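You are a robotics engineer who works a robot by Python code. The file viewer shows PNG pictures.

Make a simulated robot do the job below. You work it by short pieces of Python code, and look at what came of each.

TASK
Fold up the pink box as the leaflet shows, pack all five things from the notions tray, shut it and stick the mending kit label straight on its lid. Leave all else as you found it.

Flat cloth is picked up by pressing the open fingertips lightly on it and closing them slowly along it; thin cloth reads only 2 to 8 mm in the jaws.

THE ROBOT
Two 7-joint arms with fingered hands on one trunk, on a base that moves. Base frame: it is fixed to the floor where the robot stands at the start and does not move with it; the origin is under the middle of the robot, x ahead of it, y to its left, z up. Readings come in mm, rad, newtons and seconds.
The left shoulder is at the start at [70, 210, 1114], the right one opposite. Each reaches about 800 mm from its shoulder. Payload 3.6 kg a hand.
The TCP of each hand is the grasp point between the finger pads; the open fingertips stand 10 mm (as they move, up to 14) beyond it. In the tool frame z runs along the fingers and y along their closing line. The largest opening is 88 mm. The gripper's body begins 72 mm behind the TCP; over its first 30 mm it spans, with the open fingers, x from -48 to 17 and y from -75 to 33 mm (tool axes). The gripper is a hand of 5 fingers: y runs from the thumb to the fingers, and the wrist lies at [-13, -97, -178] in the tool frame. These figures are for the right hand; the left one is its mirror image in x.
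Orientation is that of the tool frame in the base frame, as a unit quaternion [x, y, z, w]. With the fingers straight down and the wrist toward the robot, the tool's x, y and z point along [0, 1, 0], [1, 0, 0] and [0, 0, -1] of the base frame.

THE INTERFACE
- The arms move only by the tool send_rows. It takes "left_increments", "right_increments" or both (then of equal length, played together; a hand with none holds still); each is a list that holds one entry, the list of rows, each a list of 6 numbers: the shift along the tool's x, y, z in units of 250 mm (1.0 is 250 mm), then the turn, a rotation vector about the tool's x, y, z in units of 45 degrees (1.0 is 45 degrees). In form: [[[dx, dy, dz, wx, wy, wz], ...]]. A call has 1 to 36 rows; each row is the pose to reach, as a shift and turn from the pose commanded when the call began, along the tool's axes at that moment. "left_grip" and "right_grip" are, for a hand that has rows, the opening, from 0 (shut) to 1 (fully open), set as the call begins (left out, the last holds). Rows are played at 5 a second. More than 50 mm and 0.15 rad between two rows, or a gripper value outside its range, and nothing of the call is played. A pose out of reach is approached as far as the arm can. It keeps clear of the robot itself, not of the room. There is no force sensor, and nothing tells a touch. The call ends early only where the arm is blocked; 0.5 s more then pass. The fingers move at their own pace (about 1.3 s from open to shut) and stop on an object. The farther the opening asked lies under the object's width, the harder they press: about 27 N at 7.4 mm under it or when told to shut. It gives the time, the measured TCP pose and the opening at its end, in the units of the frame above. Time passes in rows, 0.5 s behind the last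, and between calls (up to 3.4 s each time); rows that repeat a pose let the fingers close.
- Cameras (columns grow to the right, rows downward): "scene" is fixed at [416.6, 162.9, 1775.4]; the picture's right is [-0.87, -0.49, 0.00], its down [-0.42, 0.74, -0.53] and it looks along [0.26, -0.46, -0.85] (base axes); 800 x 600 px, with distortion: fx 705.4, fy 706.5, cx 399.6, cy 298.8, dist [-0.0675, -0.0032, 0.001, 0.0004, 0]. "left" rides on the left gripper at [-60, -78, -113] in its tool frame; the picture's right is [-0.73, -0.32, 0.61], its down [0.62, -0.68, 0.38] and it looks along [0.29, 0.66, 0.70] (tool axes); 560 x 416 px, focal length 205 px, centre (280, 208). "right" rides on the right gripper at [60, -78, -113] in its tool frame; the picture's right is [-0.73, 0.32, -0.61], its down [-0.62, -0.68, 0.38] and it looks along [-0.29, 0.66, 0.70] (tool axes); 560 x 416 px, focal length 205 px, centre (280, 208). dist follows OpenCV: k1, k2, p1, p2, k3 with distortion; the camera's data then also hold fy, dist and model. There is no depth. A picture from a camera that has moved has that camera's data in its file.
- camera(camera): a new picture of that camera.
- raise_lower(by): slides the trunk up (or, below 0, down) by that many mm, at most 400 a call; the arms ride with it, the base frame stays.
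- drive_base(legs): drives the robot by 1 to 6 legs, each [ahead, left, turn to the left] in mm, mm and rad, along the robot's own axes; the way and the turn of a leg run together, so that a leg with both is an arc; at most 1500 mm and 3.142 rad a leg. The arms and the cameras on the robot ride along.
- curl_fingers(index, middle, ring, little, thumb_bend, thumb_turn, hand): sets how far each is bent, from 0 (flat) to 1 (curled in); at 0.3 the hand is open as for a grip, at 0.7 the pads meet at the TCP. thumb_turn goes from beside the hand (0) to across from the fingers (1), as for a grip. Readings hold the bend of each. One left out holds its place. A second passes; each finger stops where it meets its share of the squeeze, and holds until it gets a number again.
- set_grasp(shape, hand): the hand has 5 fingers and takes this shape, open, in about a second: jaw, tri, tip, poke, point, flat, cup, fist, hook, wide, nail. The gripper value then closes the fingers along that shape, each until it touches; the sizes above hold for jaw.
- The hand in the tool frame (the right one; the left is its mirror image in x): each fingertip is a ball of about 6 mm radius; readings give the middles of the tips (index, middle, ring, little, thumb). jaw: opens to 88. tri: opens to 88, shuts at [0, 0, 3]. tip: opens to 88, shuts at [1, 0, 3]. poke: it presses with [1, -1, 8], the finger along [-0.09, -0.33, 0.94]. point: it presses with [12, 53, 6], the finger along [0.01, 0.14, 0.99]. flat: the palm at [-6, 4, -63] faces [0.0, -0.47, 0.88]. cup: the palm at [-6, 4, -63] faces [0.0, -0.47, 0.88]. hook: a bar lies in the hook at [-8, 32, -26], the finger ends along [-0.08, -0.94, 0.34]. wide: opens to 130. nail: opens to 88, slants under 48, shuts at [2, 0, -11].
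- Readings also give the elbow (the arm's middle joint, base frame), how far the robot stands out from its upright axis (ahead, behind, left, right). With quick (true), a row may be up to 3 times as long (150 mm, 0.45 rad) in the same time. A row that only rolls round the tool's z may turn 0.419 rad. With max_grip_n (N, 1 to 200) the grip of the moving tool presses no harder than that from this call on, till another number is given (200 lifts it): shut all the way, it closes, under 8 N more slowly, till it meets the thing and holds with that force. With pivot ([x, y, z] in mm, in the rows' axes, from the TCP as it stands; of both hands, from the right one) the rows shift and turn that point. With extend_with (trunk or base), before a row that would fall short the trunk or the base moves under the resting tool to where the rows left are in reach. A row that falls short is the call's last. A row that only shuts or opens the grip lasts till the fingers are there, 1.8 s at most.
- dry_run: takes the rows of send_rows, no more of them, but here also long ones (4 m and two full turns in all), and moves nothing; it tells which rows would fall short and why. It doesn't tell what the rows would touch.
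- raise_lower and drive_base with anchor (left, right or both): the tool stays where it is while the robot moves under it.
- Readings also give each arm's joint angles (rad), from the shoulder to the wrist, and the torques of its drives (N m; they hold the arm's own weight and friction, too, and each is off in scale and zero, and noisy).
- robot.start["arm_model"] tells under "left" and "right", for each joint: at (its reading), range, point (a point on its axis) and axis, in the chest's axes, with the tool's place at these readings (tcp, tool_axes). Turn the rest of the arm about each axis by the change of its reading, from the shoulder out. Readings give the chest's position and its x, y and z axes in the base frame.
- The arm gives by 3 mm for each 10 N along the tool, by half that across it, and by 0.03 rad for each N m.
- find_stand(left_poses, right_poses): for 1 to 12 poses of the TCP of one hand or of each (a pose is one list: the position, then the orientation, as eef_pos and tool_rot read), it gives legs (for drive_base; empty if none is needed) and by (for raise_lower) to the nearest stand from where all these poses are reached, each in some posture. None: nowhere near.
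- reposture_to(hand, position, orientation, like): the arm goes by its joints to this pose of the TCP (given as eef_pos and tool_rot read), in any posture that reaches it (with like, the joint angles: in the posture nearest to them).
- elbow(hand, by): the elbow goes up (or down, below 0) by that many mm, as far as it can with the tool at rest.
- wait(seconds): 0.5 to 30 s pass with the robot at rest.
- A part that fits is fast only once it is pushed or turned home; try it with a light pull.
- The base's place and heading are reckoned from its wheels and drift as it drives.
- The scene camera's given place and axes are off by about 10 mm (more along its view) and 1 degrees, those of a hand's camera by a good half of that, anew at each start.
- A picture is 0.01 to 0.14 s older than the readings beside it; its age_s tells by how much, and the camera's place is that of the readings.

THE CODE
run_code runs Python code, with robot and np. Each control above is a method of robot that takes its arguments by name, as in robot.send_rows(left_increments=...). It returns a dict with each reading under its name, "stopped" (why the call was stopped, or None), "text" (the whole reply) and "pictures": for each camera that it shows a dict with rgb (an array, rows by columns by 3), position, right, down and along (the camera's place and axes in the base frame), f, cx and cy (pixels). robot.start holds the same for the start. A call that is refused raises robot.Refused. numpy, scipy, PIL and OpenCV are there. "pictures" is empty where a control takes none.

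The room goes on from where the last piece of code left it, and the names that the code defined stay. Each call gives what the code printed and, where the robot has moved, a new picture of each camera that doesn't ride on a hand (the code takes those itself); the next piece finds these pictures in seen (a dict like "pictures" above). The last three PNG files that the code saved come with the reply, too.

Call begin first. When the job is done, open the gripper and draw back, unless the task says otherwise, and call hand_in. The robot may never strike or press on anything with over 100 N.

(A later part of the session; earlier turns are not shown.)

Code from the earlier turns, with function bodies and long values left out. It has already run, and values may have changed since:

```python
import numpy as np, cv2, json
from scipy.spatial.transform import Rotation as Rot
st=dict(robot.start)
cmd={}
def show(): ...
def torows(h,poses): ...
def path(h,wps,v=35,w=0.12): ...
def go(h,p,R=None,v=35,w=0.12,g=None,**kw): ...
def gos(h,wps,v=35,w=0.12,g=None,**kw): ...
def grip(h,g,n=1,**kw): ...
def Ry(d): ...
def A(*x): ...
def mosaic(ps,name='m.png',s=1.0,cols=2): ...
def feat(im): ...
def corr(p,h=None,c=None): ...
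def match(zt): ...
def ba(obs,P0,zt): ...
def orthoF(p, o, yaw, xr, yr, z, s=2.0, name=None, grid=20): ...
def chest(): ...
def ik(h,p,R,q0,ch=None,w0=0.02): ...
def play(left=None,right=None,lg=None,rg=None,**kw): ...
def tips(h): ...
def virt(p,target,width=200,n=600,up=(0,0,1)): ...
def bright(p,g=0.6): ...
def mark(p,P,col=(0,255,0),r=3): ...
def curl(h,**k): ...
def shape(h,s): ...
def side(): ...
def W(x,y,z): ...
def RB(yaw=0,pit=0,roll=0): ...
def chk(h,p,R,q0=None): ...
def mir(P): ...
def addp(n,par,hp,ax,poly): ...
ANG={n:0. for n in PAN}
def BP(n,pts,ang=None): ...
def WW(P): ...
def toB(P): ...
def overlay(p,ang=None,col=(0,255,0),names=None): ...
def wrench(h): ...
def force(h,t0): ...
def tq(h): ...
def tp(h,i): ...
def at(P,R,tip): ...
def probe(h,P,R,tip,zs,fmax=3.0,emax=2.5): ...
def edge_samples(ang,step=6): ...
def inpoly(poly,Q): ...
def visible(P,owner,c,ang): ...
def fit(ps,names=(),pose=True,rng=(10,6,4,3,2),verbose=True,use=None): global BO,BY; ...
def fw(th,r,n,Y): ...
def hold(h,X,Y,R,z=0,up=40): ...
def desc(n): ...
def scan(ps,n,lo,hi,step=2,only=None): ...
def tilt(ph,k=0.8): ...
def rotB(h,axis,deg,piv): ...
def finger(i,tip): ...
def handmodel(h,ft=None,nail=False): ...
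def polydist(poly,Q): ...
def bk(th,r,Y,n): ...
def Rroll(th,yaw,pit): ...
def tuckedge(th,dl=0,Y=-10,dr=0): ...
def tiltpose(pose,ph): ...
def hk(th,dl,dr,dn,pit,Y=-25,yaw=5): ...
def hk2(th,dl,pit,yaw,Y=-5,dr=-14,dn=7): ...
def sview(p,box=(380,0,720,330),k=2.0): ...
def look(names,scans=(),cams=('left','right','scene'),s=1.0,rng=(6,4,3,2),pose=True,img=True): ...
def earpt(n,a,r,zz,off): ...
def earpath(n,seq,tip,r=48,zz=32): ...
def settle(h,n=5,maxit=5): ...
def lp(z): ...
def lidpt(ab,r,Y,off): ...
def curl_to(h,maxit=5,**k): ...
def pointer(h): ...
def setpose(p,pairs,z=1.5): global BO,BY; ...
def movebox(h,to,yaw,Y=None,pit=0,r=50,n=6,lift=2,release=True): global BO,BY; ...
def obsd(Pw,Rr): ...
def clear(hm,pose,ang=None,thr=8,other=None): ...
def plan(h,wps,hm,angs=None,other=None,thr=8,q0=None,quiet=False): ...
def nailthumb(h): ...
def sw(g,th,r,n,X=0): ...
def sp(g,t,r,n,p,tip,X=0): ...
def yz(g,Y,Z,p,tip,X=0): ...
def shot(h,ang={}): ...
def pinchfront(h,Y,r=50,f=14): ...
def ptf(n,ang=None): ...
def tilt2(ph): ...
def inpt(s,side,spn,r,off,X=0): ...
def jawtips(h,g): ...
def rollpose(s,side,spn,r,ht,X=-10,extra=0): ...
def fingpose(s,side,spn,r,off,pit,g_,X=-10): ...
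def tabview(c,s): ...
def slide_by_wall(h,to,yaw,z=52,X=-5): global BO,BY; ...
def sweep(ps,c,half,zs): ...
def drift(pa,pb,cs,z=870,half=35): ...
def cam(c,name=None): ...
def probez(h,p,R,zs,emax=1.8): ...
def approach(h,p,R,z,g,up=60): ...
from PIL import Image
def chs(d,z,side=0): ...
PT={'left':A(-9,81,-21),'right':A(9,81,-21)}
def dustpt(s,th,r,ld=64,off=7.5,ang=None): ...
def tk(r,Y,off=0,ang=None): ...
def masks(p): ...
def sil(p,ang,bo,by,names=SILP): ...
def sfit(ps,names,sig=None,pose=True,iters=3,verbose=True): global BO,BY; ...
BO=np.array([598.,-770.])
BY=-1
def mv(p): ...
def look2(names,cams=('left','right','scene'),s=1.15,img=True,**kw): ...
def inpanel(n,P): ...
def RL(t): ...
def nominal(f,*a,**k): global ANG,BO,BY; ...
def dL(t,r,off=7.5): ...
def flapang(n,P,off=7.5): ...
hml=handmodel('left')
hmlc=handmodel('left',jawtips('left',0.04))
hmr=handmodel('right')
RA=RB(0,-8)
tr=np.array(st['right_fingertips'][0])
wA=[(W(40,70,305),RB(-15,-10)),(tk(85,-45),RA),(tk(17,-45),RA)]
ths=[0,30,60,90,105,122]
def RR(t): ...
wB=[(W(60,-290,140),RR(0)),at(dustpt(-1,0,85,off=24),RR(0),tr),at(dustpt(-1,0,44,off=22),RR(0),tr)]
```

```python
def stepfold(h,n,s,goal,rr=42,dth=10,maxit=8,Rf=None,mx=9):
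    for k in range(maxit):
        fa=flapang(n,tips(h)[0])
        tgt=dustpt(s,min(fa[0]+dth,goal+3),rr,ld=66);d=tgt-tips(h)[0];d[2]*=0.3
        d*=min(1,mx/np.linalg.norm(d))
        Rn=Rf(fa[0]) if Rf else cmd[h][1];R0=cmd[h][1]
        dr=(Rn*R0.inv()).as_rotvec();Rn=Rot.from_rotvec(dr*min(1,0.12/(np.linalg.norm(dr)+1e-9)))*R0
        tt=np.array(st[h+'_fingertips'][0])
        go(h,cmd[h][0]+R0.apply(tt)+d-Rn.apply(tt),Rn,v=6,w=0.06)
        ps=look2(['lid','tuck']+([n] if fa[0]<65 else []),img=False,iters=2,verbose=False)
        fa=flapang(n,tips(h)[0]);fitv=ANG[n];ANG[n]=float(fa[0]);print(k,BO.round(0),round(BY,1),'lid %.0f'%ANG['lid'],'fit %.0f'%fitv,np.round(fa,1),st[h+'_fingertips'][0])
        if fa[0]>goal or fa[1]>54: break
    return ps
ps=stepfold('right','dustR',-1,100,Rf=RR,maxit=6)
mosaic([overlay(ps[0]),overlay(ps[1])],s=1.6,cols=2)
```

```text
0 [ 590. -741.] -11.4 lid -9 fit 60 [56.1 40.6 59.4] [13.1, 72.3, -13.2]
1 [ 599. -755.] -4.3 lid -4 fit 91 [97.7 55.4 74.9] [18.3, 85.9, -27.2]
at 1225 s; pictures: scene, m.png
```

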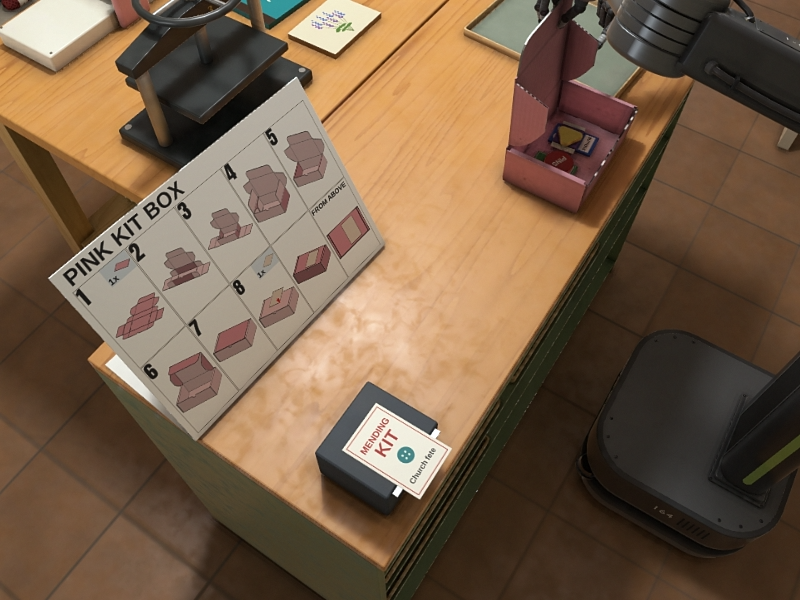

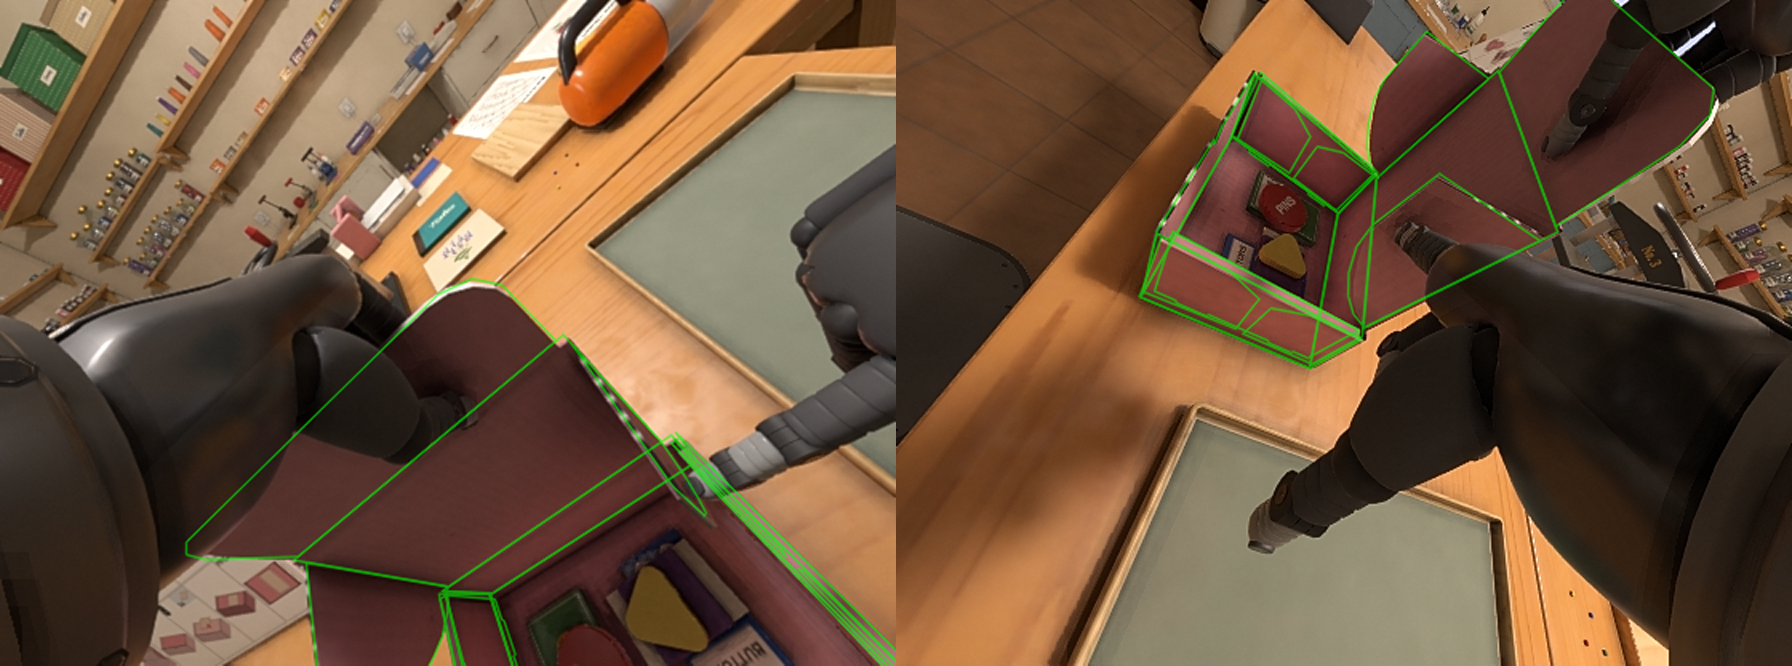

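```python
tn=PT['right']+A(3,0,0)
gos('right',[at(dustpt(-1,95,44,ld=68),RB(60),tn),at(dustpt(-1,102,39,ld=68),RB(52),tn)],v=5,w=0.05)
ps=look2(['lid','tuck'],img=False,iters=2);fa=flapang('dustR',tips('right')[0]);ANG['dustR']=fa[0];print(fa,st['right_fingertips'][0])
if fa[1]<54:
    ps=stepfold('right','dustR',-1,122,rr=38,dth=8,maxit=6,mx=5.5)
mosaic([overlay(ps[0]),overlay(ps[1])],s=1.6,cols=2)
```

```text
sfit [ 599.6 -758.6] -1.91 {'lid': -2.9, 'tuck': 10.7} gain 2488
(np.float64(107.88665135818131), np.float64(47.71406308911487), np.float64(71.31927968098574)) [19.5, 82.6, -22.8]
0 [ 600. -759.] -1.6 lid -3 fit 108 [105.2  39.9  66.5] [11.4, 80.5, -19.2]
1 [ 605. -760.] -1.5 lid -0 fit 105 [122.2  42.   76.8] [15.2, 86.4, -26.9]
at 1230 s; pictures: scene, m.png
```

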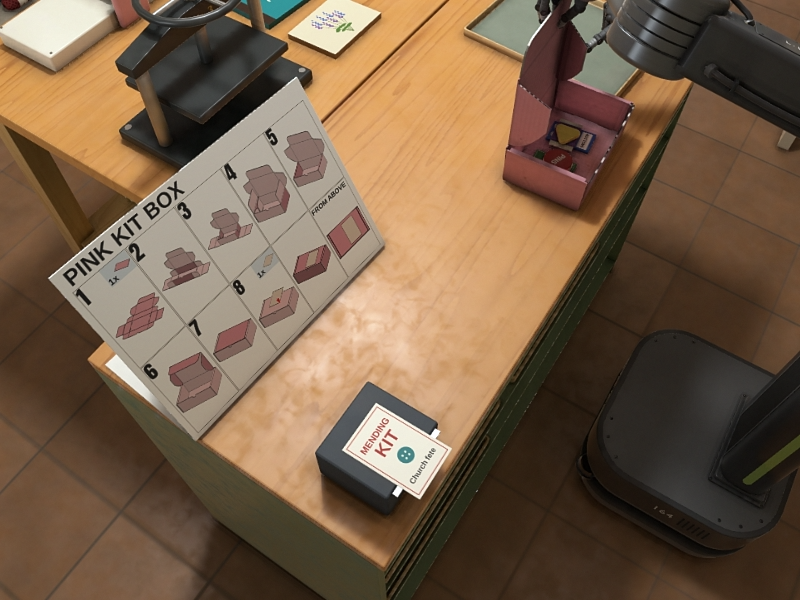

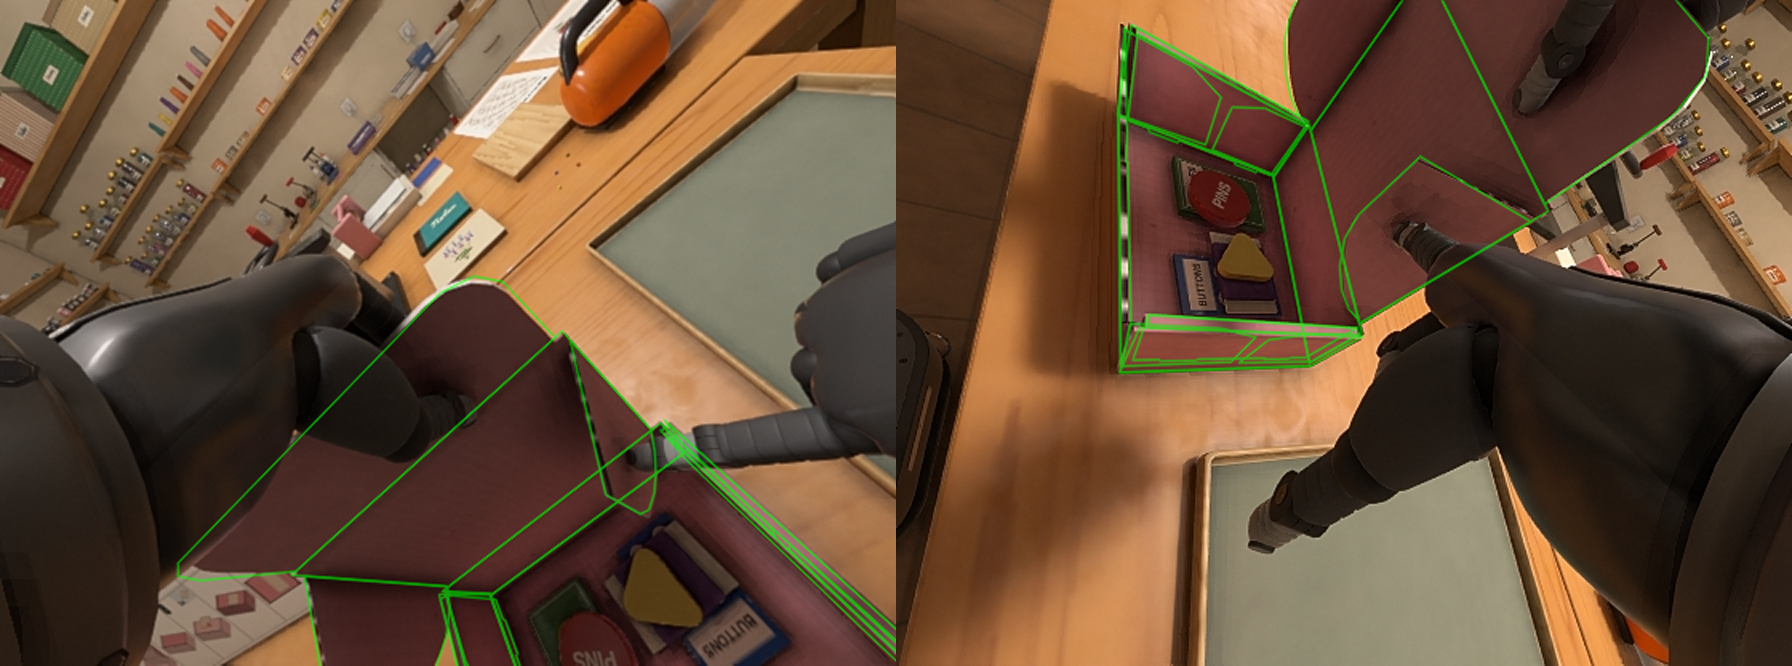

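```python
n_=dustpt(-1,124,40,off=0)-dustpt(-1,124,40,off=1)
go('right',cmd['right'][0]+n_*2,v=4)
print(flapang('dustR',tips('right')[0]))
gos('right',[at(dustpt(-1,t,39,ld=68,off=o),RB(52),PT['right']) for t,o in ((110,7.5),(95,9),(85,35))],v=8)
ANG['dustR']=88
ps=look2(['back','lid','tuck'],img=False)
scan(ps[:2],'dustR',60,120)
fit(ps[:2],['dustR','dustL'],rng=(3,2,2),pose=False)
mosaic([overlay(ps[0]),overlay(ps[1])],s=1.6,cols=2)
```

```text
(np.float64(113.72635707260952), np.float64(43.242890473569304), np.float64(64.77823837388351))
sfit [ 605.5 -760.6] -1.88 {'back': 89.3, 'lid': -1.0, 'tuck': 9.2} gain 275
scan dustR 84.0 score 4.5 median 1.8
fit BO [ 605.51 -760.58] BY -1.88 {'dustR': 83.7, 'dustL': 92.3} n [73, 92] med 1.00
at 1233 s; pictures: scene, m.png
```

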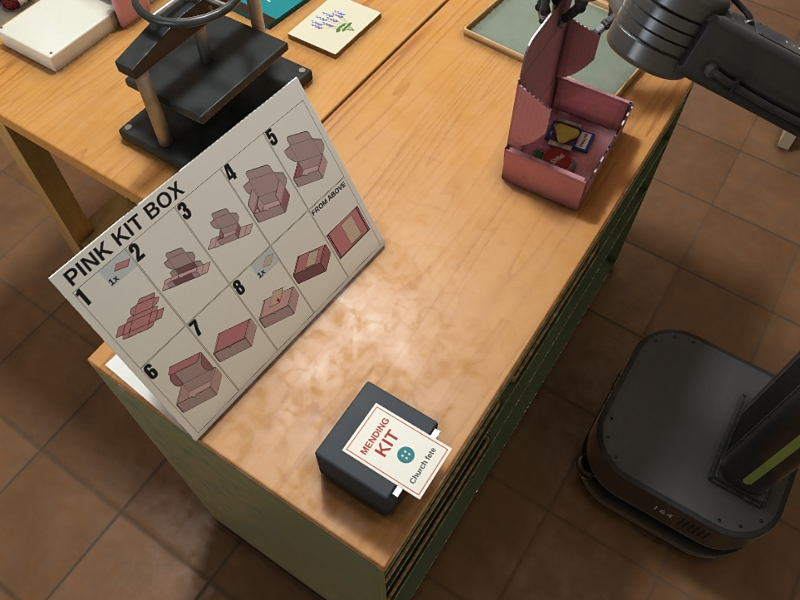

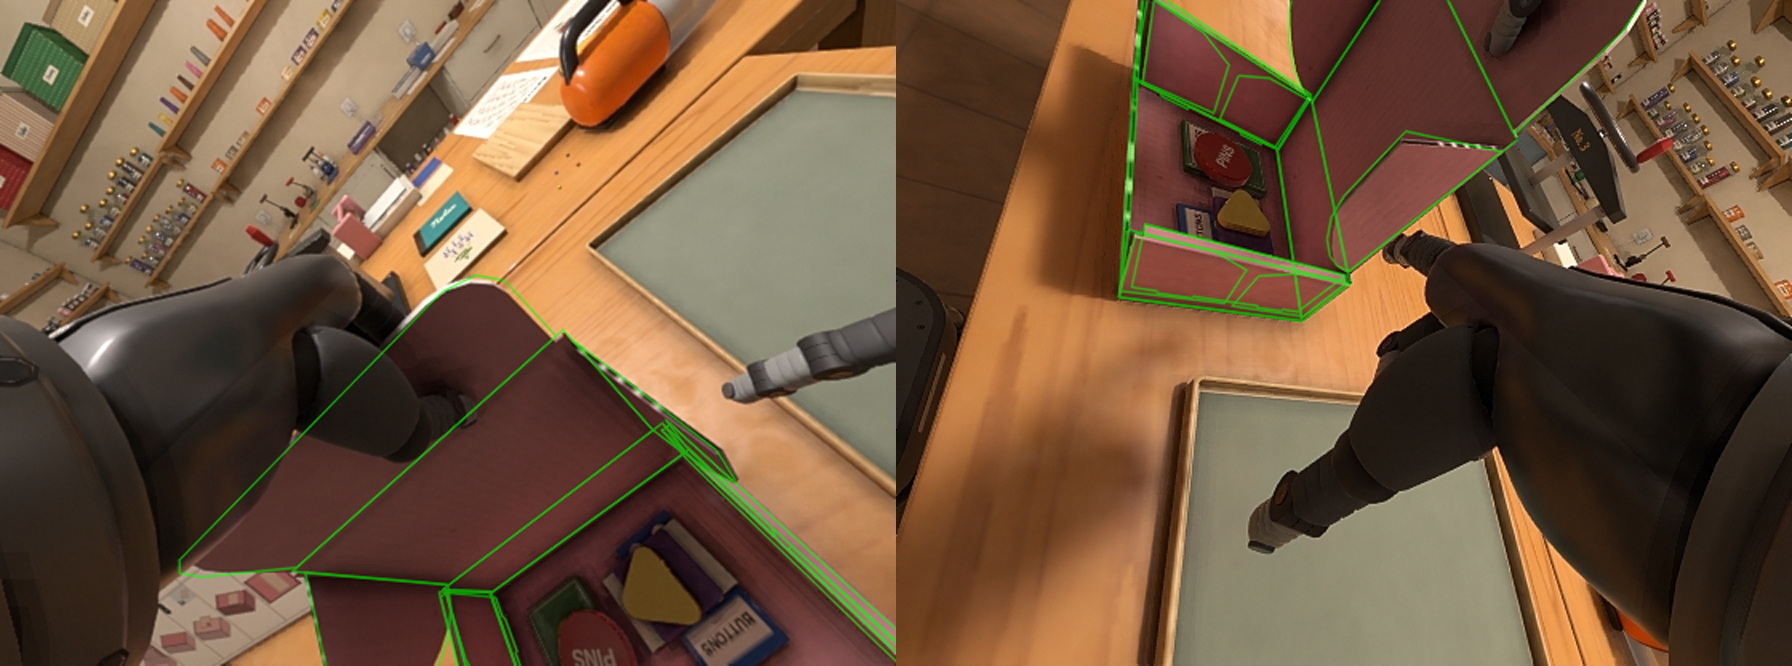

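```python
ANG['dustL']=88
tn=PT['right']+A(4,0,0)
gos('right',[at(dustpt(-1,t,39,ld=68,off=o),RB(50),tn) for t,o in ((84,15),(95,7.5),(110,7.5),(122,7.5),(130,7.5))],v=7)
for k in range(3):
    ps=look2(['lid','tuck'],img=False,iters=2)
    scan(ps[:1],'dustR',100,145);fit(ps[:1],['dustR'],rng=(3,2),pose=False);print(flapang('dustR',tips('right')[0]))
    if ANG['dustR']>=126 or k==2: break
    n_=dustpt(-1,124,40,off=0)-dustpt(-1,124,40,off=1)
    go('right',cmd['right'][0]+n_*min(5,(128-ANG['dustR'])*0.7),v=4)
pk_=overlay(ps[0])
gos('right',[at(dustpt(-1,t,39,ld=68,off=o),RB(52),PT['right']) for t,o in ((115,7.5),(98,9),(88,35))],v=8)
ANG['dustR']=88
ps=look2(['back','lid','tuck'],img=False)
scan(ps[:2],'dustR',60,120)
fit(ps[:2],['dustR'],rng=(3,2,2),pose=False)
mosaic([pk_,overlay(ps[0])],s=1.6,cols=2)
```

```text
sfit [ 606.1 -759.2] -0.70 {'lid': -0.4, 'tuck': 7.8} gain 672
scan dustR 126.0 score 2.1 median 0.7
fit BO [ 606.12 -759.24] BY -0.70 {'dustR': 126.9} n [59] med 0.90
(np.float64(127.33814399617965), np.float64(36.45063948493464), np.float64(69.15864713391147))
sfit [ 607.7 -760.1] -1.18 {'back': 90.3, 'lid': -0.9, 'tuck': 7.4} gain 686
scan dustR 88.0 score 5.6 median 2.1
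fit BO [ 607.67 -760.11] BY -1.18 {'dustR': 88.0} n [97, 90] med 1.00
at 1238 s; pictures: scene, m.png
```

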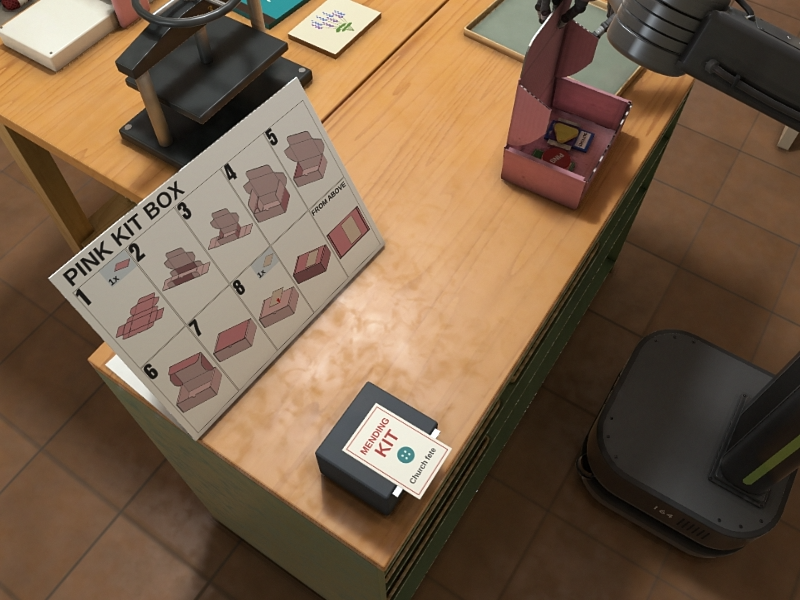

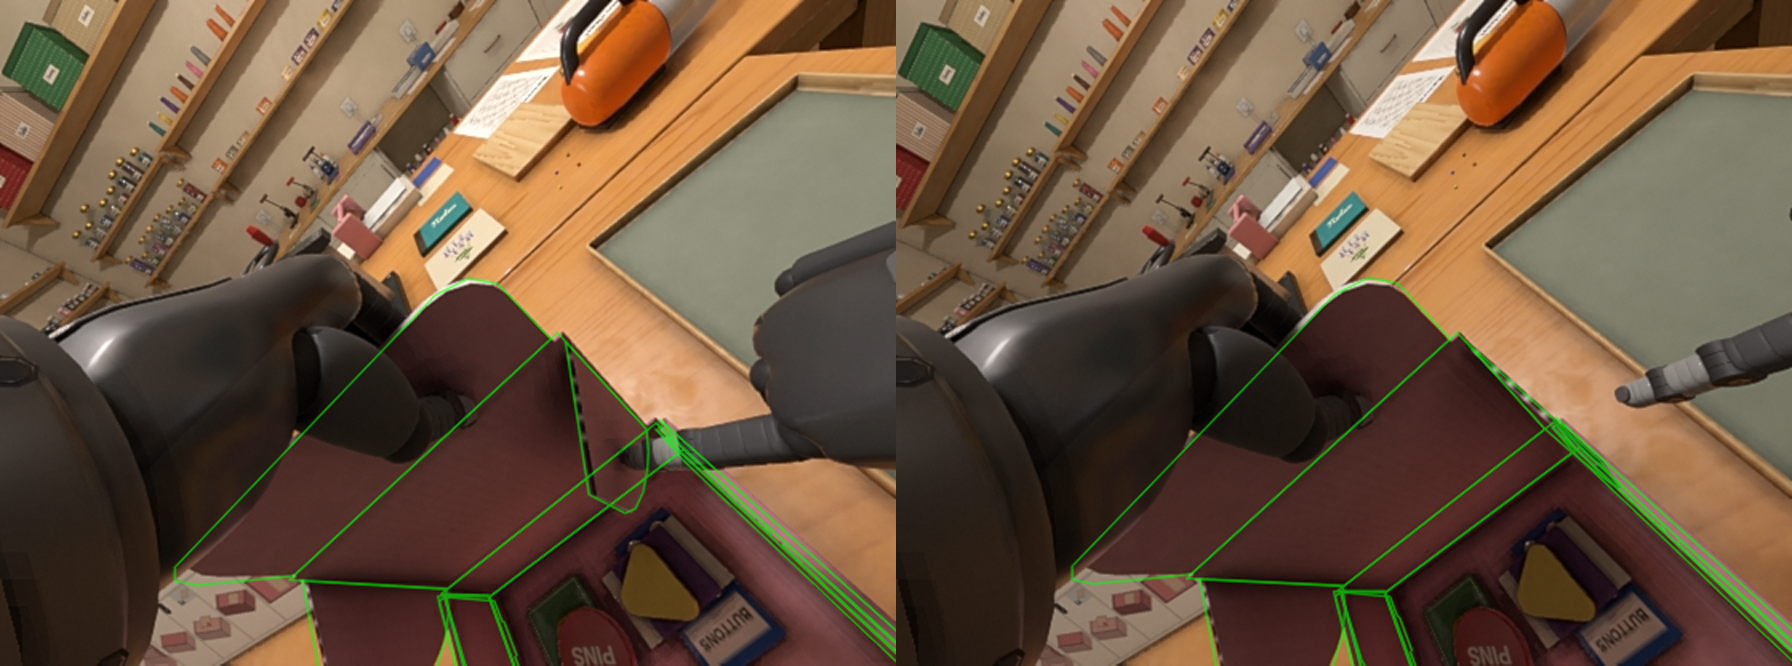

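```python
grip('left',0.45,4,max_grip_n=200)
go('left',cmd['left'][0]+A(0,0,80),v=15)
shape('left','tri');grip('left',0.4,5)
go('right',W(40,-290,170),RB(80,-25),v=25,w=0.08)
ps=look2(['back','lid','tuck'])
hml=handmodel('left');print(st['left_fingertips'])
ftc=np.array(st['left_fingertips']);ftc[:2,1]=7.5;ftc[4,1]=-7.5
hmlc=handmodel('left',ftc)
RP=47
def tuckpose(t,lid,Y=5,r=RP,skew=0):
    a=dict(ANG);a.update(tuck=t,lid=lid)
    ab=a['back']-90+lid+t
    R=RB(0,-float(np.clip(ab+skew,8,84)))
    return (tk(r,Y,ang=a)-R.apply([0,0,3]),R),a
L0=ANG['lid'];T0=ANG['tuck']
seq=[(T0,L0,0),(20,L0-2,8),(35,L0-4,8),(50,L0-6,8),(65,L0-8,8),(80,L0-10,6),(95,L0-11,0),(106,L0-12,0),(117,L0-12,0)]
WP=[tuckpose(t,l,skew=s) for t,l,s in seq]
print(plan('left',[w[0] for w in WP],hmlc,angs=[w[1] for w in WP],thr=12,other=(hmr,cmd['right'])))
```

```text
sfit [ 607.1 -761. ] -1.62 {'back': 90.7, 'lid': -5.6, 'tuck': 10.7} gain 4996
[[-6.9, 24.0, 3.9], [6.1, 22.4, 3.0], [21.2, -6.5, -47.0], [30.4, -7.1, -51.4], [-0.1, -25.0, 2.9]]
0 [ 75.   5. 254.] q [ 1.9  0.3 -2.   1.8  1.  -1.2  1.7] e0 m0.24 {'midT-tuck': 0, 'thT-tuck': -1, 'mid-tuck': 8, 'th-tuck': 9, 'idx-tuck': 6, 'idxT-tuck': 1}
1 [ 73.   5. 253.] q [ 1.9  0.3 -2.1  1.9  0.7 -1.3  1.9] e0 m0.15 {'midT-tuck': 0, 'thT-tuck': -1, 'mid-tuck': 7, 'th-tuck': 11, 'idx-tuck': 5, 'idxT-tuck': 1}
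2 [ 67.   5. 248.] q [ 1.9  0.2 -2.2  2.   0.5 -1.4  2.2] e0 m0.00 {'midT-tuck': 0, 'thT-tuck': -1, 'mid-tuck': 7, 'th-tuck': 11, 'idx-tuck': 5, 'idxT-tuck': 1}
3 [ 62.   5. 241.] q [ 2.1 -0.2 -2.6  2.   0.5 -1.4  2.7] e32 m0.00 {'midT-tuck': 0, 'thT-tuck': -1, 'mid-tuck': 7, 'th-tuck': 11, 'idx-tuck': 5, 'idxT-tuck': 1}
4 [ 59.   5. 232.] q [ 2.  -0.2 -2.6  2.   0.3 -1.4  2.8] e135 m0.00 {'midT-tuck': 0, 'thT-tuck': -1, 'mid-tuck': 7, 'th-tuck': 11, 'idx-tuck': 5, 'idxT-tuck': 1}
5 [ 58.   5. 221.] q [ 0.5  0.3 -1.2  1.8 -1.2 -1.2  1.5] e0 m0.20 {'midT-tuck': 0, 'thT-tuck': -1, 'mid-tuck': 7, 'th-tuck': 10, 'idx-tuck': 6, 'idxT-tuck': 1}
6 [ 56.   5. 210.] q [ 0.3  0.2 -0.9  1.7 -1.6 -1.   1.7] e0 m0.43 {'midT-tuck': 1, 'thT-tuck': 0, 'mid-tuck': 8, 'th-tuck': 9, 'idx-tuck': 7, 'idxT-tuck': 0}
7 [ 57.   5. 200.] q [ 0.3  0.2 -0.9  1.6 -1.8 -1.   1.9] e0 m0.39 {'midT-tuck': 0, 'thT-tuck': -1, 'mid-tuck': 10, 'th-tuck': 7, 'idx-tuck': 8, 'idxT-tuck': 0}
8 [ 58.   5. 192.] q [ 0.3  0.2 -0.9  1.5 -1.8 -1.   1.9] e0 m0.39 {'midT-tuck': 0, 'thT-tuck': -1, 'mid-tuck': 11, 'th-tuck': 4, 'idx-tuck': 10, 'idxT-tuck': 0}
False
at 1248 s; pictures: scene, m.png
```

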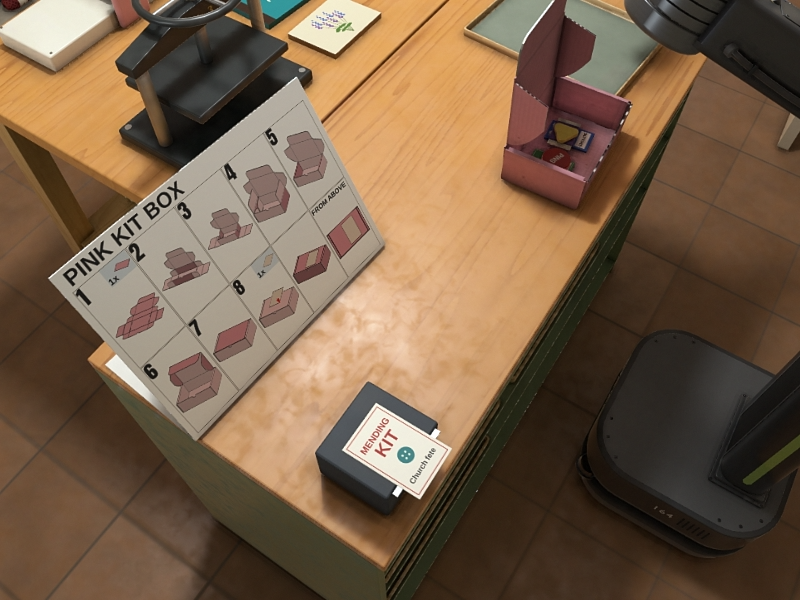

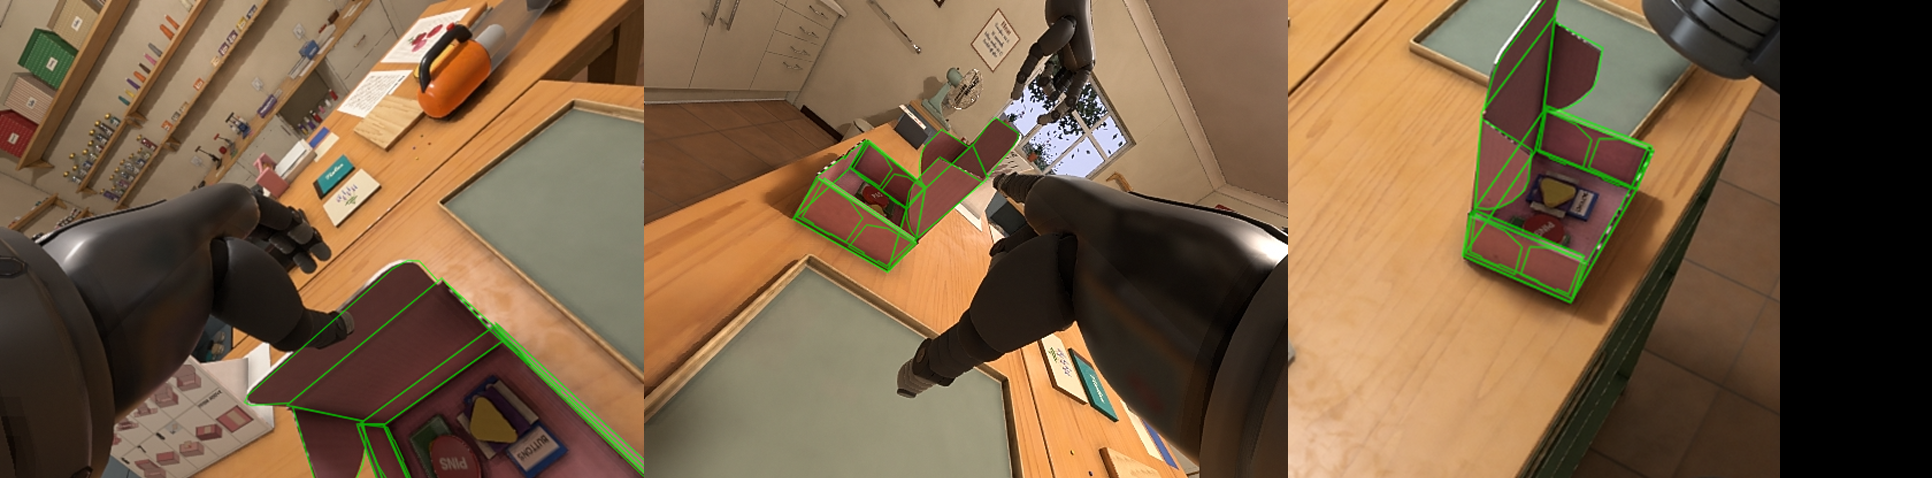

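```python
def tuckpose(t,lid,Y=5,r=RP,skew=0,phi=0,mx=84):
    a=dict(ANG);a.update(tuck=t,lid=lid)
    ab=a['back']-90+lid+t
    R=RB(0,-float(np.clip(ab+skew,5,mx)))*Ry(phi)
    return (tk(r,Y,ang=a)-R.apply([0,0,3]),R),a
print((RB(0,0)*Ry(-30)).apply([0,0,1]))
for phi in (-20,-30,-40):
  for d,side in ((505,0),(560,0),(560,-100)):
    q=np.array(st['left_joint angles']);o=[]
    ch=chest() if d==505 else chs(d,1263,side)
    for t,l,s in seq:
        w,a=tuckpose(t,l,skew=s,phi=phi,mx=95)
        q,e,m,el=ik('left',w[0],w[1],q,ch);o.append('%.2f'%m if e<2 else 'X')
    print(phi,d,side,o,q.round(1))
```

```text
[-0.01 -0.5  -0.87]
-20 505 0 ['0.41', '0.31', '0.22', '0.30', '0.50', '0.59', '0.57', '0.41', '0.29'] [ 0.5  0.4 -1.2  1.4 -2.  -1.1  2.4]
-20 560 0 ['0.50', '0.48', '0.42', '0.45', '0.57', '0.65', '0.61', '0.43', '0.30'] [ 0.7  0.3 -1.3  1.2 -1.9 -1.1  2.6]
-20 560 -100 ['0.55', '0.61', '0.61', '0.58', '0.64', '0.75', '0.58', '0.40', '0.27'] [ 0.7  0.6 -1.3  1.3 -1.9 -1.1  2.7]
-30 505 0 ['0.51', '0.46', '0.44', '0.47', '0.55', '0.67', '0.63', '0.40', '0.27'] [ 0.7  0.5 -1.4  1.4 -2.  -1.1  2.6]
-30 560 0 ['0.62', '0.64', '0.63', '0.68', '0.76', '0.77', '0.48', '0.32', '0.24'] [ 0.8  0.4 -1.5  1.2 -1.9 -1.2  2.8]
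-30 560 -100 ['0.70', '0.74', '0.65', '0.64', '0.70', '0.56', '0.45', '0.45', '0.49'] [ 0.3  0.1 -0.1  1.2 -0.3  0.9  0.6]
-40 505 0 ['0.64', '0.54', '0.50', '0.52', '0.60', '0.50', '0.35', '0.26', '0.21'] [ 0.8  0.5 -1.5  1.4 -2.  -1.2  2.8]
-40 560 0 ['0.79', '0.82', '0.76', '0.76', '0.81', '0.46', '0.40', '0.42', '0.46'] [ 0.4  0.1 -0.4  1.1 -0.2  0.9  0.5]
-40 560 -100 ['0.87', '0.79', '0.72', '0.72', '0.80', '0.73', '0.59', '0.53', '0.44'] [ 0.4  0.2 -0.2  1.1 -0.4  1.   0.7]
at 1248 s; pictures: none, as the robot has not moved
```

```python
ANG.update(back=89.5,lid=-4,tuck=9.5)
L0=ANG['lid'];T0=ANG['tuck']
seq=[(T0,L0,0),(20,L0-1,8),(35,L0-2,8),(50,L0-4,8),(65,L0-6,8),(80,L0-7,6),(95,L0-8,0),(106,L0-9,0),(117,L0-9,0)]
WP=[tuckpose(t,l,skew=s,phi=-25,mx=92,Y=0) for t,l,s in seq]
print(plan('left',[w[0] for w in WP],hmlc,angs=[w[1] for w in WP],thr=7,other=(hmr,cmd['right'])))
w0=WP[0][0]
gos('left',[(w0[0]+A(0,0,45),w0[1])],v=20,w=0.08);go('left',*w0,v=10)
def dry(h,wps,v=35,w=0.12):
    rows=torows(h,path(h,wps,v,w));print(len(rows[0]))
    r=robot.dry_run(**{h+'_increments':rows});print(r['text'][:900])
dry('left',[w[0] for w in WP[1:]],v=20,w=0.08)
ps=look2(['lid','tuck'])
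print(inpanel('tuck',tips('left')[0]),inpanel('tuck',tips('left')[1]),inpanel('tuck',tips('left')[4]))
```

```text
0 [ 76.   1. 254.] q [ 1.6  0.6 -1.7  1.8  0.9 -1.   1.7] e0 m0.46 {'ringT-tuck': 0, 'lit-tuck': 1, 'midT-tuck': 1, 'thT-tuck': 0, 'idx-tuck': 7, 'litT-tuck': 1, 'ring-tuck': 0, 'idxT-tuck': 1}
1 [ 70.   1. 253.] q [ 1.4  0.6 -1.6  2.   0.3 -1.1  1.8] e0 m0.36 {'ringT-tuck': 1, 'lit-tuck': 1, 'midT-tuck': 1, 'thT-tuck': -1, 'idx-tuck': 5, 'litT-tuck': 1, 'ring-tuck': 1, 'idxT-tuck': 0}
2 [ 61.   1. 248.] q [ 1.1  0.6 -1.4  2.1 -0.1 -1.1  1.7] e0 m0.31 {'ringT-tuck': 1, 'lit-tuck': 1, 'midT-tuck': 1, 'thT-tuck': -1, 'idx-tuck': 5, 'litT-tuck': 1, 'ring-tuck': 1, 'idxT-tuck': 0}
3 [ 56.   1. 241.] q [ 0.8  0.6 -1.2  2.1 -0.5 -1.   1.6] e0 m0.42 {'ringT-tuck': 1, 'lit-tuck': 1, 'midT-tuck': 1, 'thT-tuck': -1, 'idx-tuck': 5, 'litT-tuck': 1, 'ring-tuck': 1, 'idxT-tuck': 0}
4 [ 54.   1. 232.] q [ 0.6  0.5 -1.1  2.  -0.9 -0.8  1.8] e0 m0.54 {'ringT-tuck': 1, 'lit-tuck': 1, 'midT-tuck': 1, 'thT-tuck': -1, 'idx-tuck': 5, 'litT-tuck': 1, 'ring-tuck': 1, 'idxT-tuck': 0}
5 [ 50.   1. 220.] q [ 0.5  0.5 -1.1  1.8 -1.4 -0.8  2. ] e0 m0.62 {'ringT-tuck': 1, 'lit-tuck': 1, 'midT-tuck': 1, 'thT-tuck': -1, 'idx-tuck': 5, 'litT-tuck': 1, 'ring-tuck': 1, 'idxT-tuck': 0}
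6 [ 50.   1. 209.] q [ 0.5  0.5 -1.1  1.7 -1.7 -0.9  2.3] e0 m0.54 {'ringT-tuck': 0, 'lit-tuck': 1, 'midT-tuck': 0, 'thT-tuck': -1, 'idx-tuck': 7, 'litT-tuck': 1, 'ring-tuck': 0, 'idxT-tuck': 0}
7 [ 51.   1. 199.] q [ 0.6  0.4 -1.2  1.5 -1.9 -1.   2.4] e0 m0.36 {'flange-front': -10, 'ringT-tuck': 0, 'lit-tuck': 1, 'midT-tuck': 0, 'thT-tuck': -1, 'litT-tuck': 1, 'ring-tuck': 0, 'idxT-tuck': 1, 'flange-efL': -5, 'flange-sideL': -4, 'flange-spL': -4, 'flange-inL': -4}
8 [ 53.   1. 190.] q [ 0.6  0.4 -1.3  1.5 -1.9 -1.1  2.4] e0 m0.34 {'cam-front': 6, 'flange-front': -17, 'ringT-tuck': 1, 'lit-tuck': 2, 'midT-tuck': 0, 'thT-tuck': -1, 'th-tuck': 5, 'litT-tuck': 2, 'ring-tuck': 1, 'idxT-tuck': 1, 'flange-efL': -11, 'flange-sideL': -9, 'flange-spL': -9, 'flange-inL': -9}
True
23
every row is in reach
left fingertips at the last pose, as now bent (base frame): [[658.0, -769.0, 1075.0], [664.0, -756.0, 1074.0], [626.0, -721.0, 1043.0], [626.0, -711.0, 1042.0], [662.0, -763.0, 1026.0]]
sfit [ 606.8 -760.9] -1.80 {'lid': -3.4, 'tuck': 7.5} gain 306
[321.66  -6.85 -21.93] [316.9    5.29 -20.42] [318.62  -0.31  27.02]
at 1251 s; pictures: scene, m.png
```

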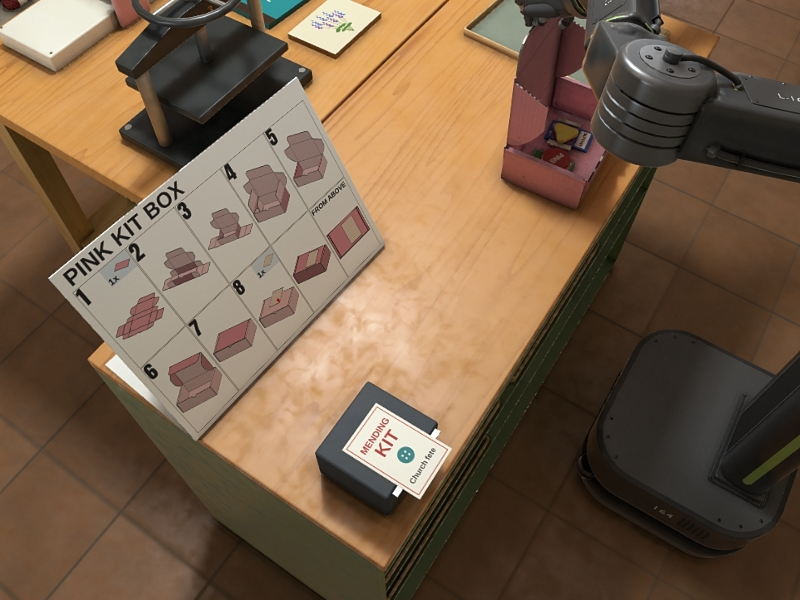

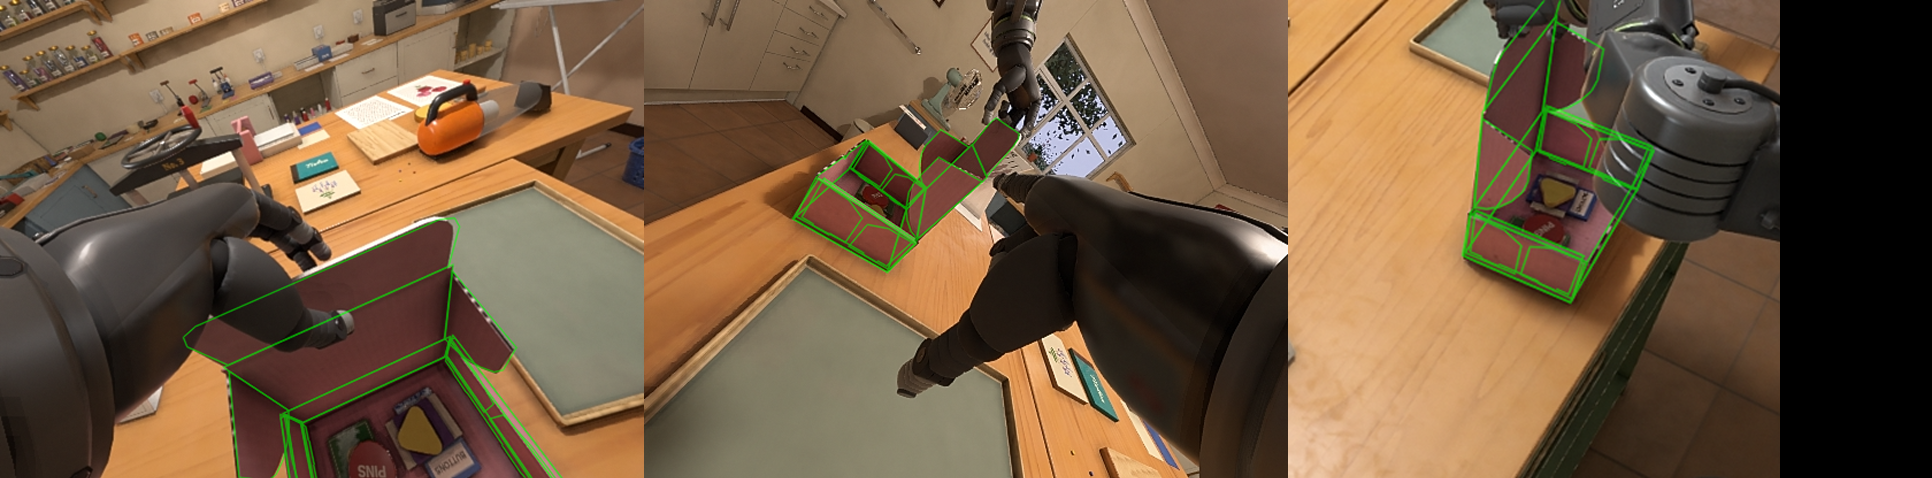

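```python
WP=[tuckpose(t,l,skew=s,phi=-25,mx=78,Y=0) for t,l,s in seq]
grip('left',0,5,max_grip_n=27)
print(st['left_fingertips'])
gos('left',[w[0] for w in WP[1:5]],v=6,w=0.06)
show();print(st['left_fingertips'])
ANG.update(WP[4][1])
ps=look2(['back','lid','tuck'])
print(inpanel('tuck',tips('left')[0]),inpanel('tuck',tips('left')[1]),inpanel('tuck',tips('left')[4]))
```

```text
[[-7.3, 4.6, 3.3], [8.6, 3.7, 2.8], [20.7, -5.8, -51.6], [30.7, -5.9, -56.9], [0.1, -4.5, 1.5]]
left [ 657.9 -761.4 1095.9] err [-2.51 -0.07  3.39] rot [-0.42 -0.06  0.19] w 0.0 q [ 1.23  0.6  -1.86  1.98 -0.8  -1.29  2.17]
right [  639.4 -1051.3  1033.1] err [-2.3  -0.43  2.1 ] rot [ 0.06  0.03 -0.09] w 117.3 q [ 1.25  0.95 -1.46  1.05  2.61 -1.27 -1.67]
[[-7.4, 6.0, 3.7], [8.4, 5.5, 3.2], [21.1, -4.3, -55.0], [30.9, -3.8, -60.6], [-1.6, -2.9, 1.5]]
sfit [ 612.2 -757.5] -0.72 {'back': 89.2, 'lid': -3.4, 'tuck': 54.5} gain 2789
[319.6  -11.65  -7.27] [313.17   2.77  -8.16] [317.16  -5.47   1.3 ]
at 1258 s; pictures: scene, m.png
```

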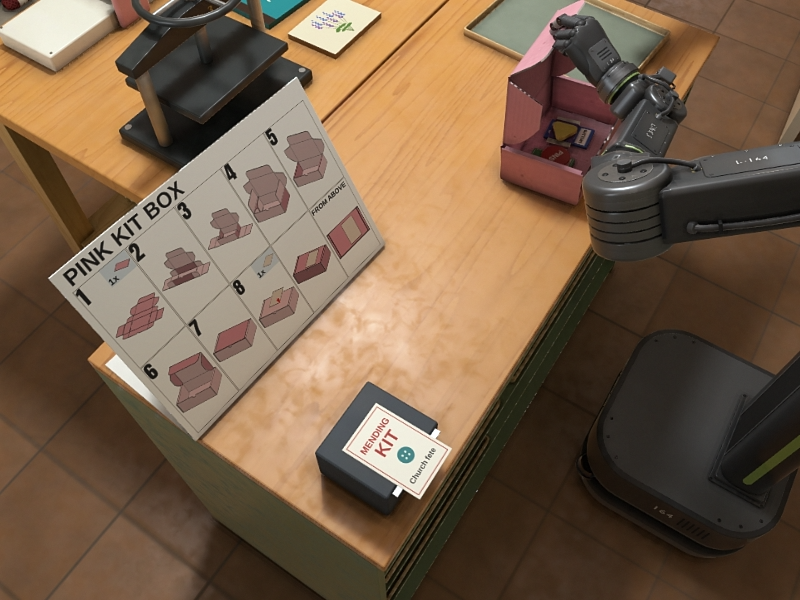

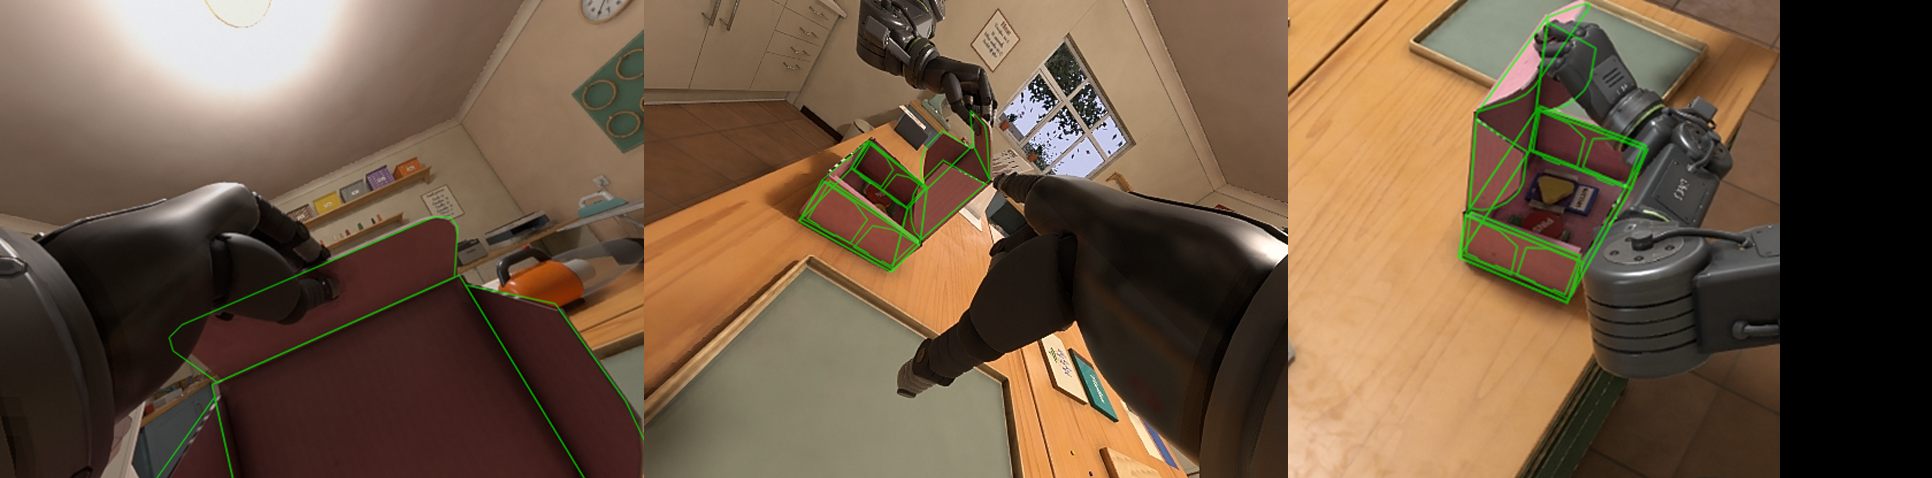

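```python
print(plan('left',[w[0] for w in WP[5:]],hmlc,angs=[w[1] for w in WP[5:]],thr=15))
gos('left',[w[0] for w in WP[5:7]],v=5,w=0.05)
grip('left',0,2,max_grip_n=10)
gos('left',[w[0] for w in WP[7:8]],v=4,w=0.05)
show();print(st['left_fingertips'])
ANG.update(tuck=98,lid=-8)
ps=look2(['back','lid','tuck'],s=1.15)
print(inpanel('tuck',tips('left')[0]),inpanel('tuck',tips('left')[1]),inpanel('tuck',tips('left')[4]))
Image.fromarray(cv2.resize(overlay(ps[1])['rgb'][40:280,110:380],None,fx=4,fy=4,interpolation=cv2.INTER_CUBIC)).save('r.png')
```

```text
0 [ 45.  -3. 220.] q [ 0.6  0.6 -1.3  1.8 -1.3 -0.9  2.1] e0 m0.49 {'ringT-tuck': 5, 'lit-tuck': 6, 'midT-tuck': -1, 'thT-tuck': 1, 'mid-tuck': 6, 'idx-tuck': 5, 'th-tuck': 12, 'litT-tuck': 6, 'ring-tuck': 5, 'idxT-tuck': -2}
1 [ 44.  -3. 209.] q [ 0.6  0.5 -1.2  1.8 -1.5 -0.9  2.2] e0 m0.52 {'ringT-tuck': 5, 'lit-tuck': 5, 'midT-tuck': 0, 'thT-tuck': 0, 'mid-tuck': 8, 'idx-tuck': 8, 'th-tuck': 9, 'litT-tuck': 5, 'ring-tuck': 5, 'idxT-tuck': 0}
2 [ 46.  -3. 200.] q [ 0.5  0.5 -1.2  1.7 -1.6 -0.9  2.2] e0 m0.53 {'ringT-tuck': 6, 'lit-tuck': 6, 'midT-tuck': 0, 'thT-tuck': -1, 'mid-tuck': 10, 'idx-tuck': 10, 'th-tuck': 7, 'litT-tuck': 6, 'ring-tuck': 6, 'idxT-tuck': 1}
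3 [ 47.  -3. 191.] q [ 0.5  0.5 -1.2  1.7 -1.6 -0.9  2.2] e0 m0.53 {'ringT-tuck': 8, 'lit-tuck': 8, 'midT-tuck': 0, 'thT-tuck': -3, 'mid-tuck': 12, 'idx-tuck': 13, 'th-tuck': 4, 'litT-tuck': 8, 'ring-tuck': 8, 'idxT-tuck': 2}
True
left [ 655.  -762.2 1062.7] err [-3.31 -0.94  1.68] rot [-0.3  -0.21 -0.15] w 0.0 q [ 0.87  0.55 -1.63  1.73 -1.35 -1.2   2.25]
right [  639.5 -1051.3  1033.1] err [-2.2  -0.43  2.1 ] rot [ 0.06  0.03 -0.09] w 117.3 q [ 1.25  0.95 -1.46  1.06  2.61 -1.26 -1.67]
[[-5.6, 4.0, 2.2], [8.2, 6.1, 3.2], [21.1, -4.3, -55.0], [30.9, -3.8, -60.6], [1.6, -6.3, 1.6]]
sfit [ 612.7 -757.8] -1.23 {'back': 89.1, 'lid': -8.0, 'tuck': 102.6} gain 445
[321.23  -9.47  -5.2 ] [314.03   2.53  -5.36] [321.47  -2.75   5.44]
at 1262 s; pictures: scene, m.png, r.png
```

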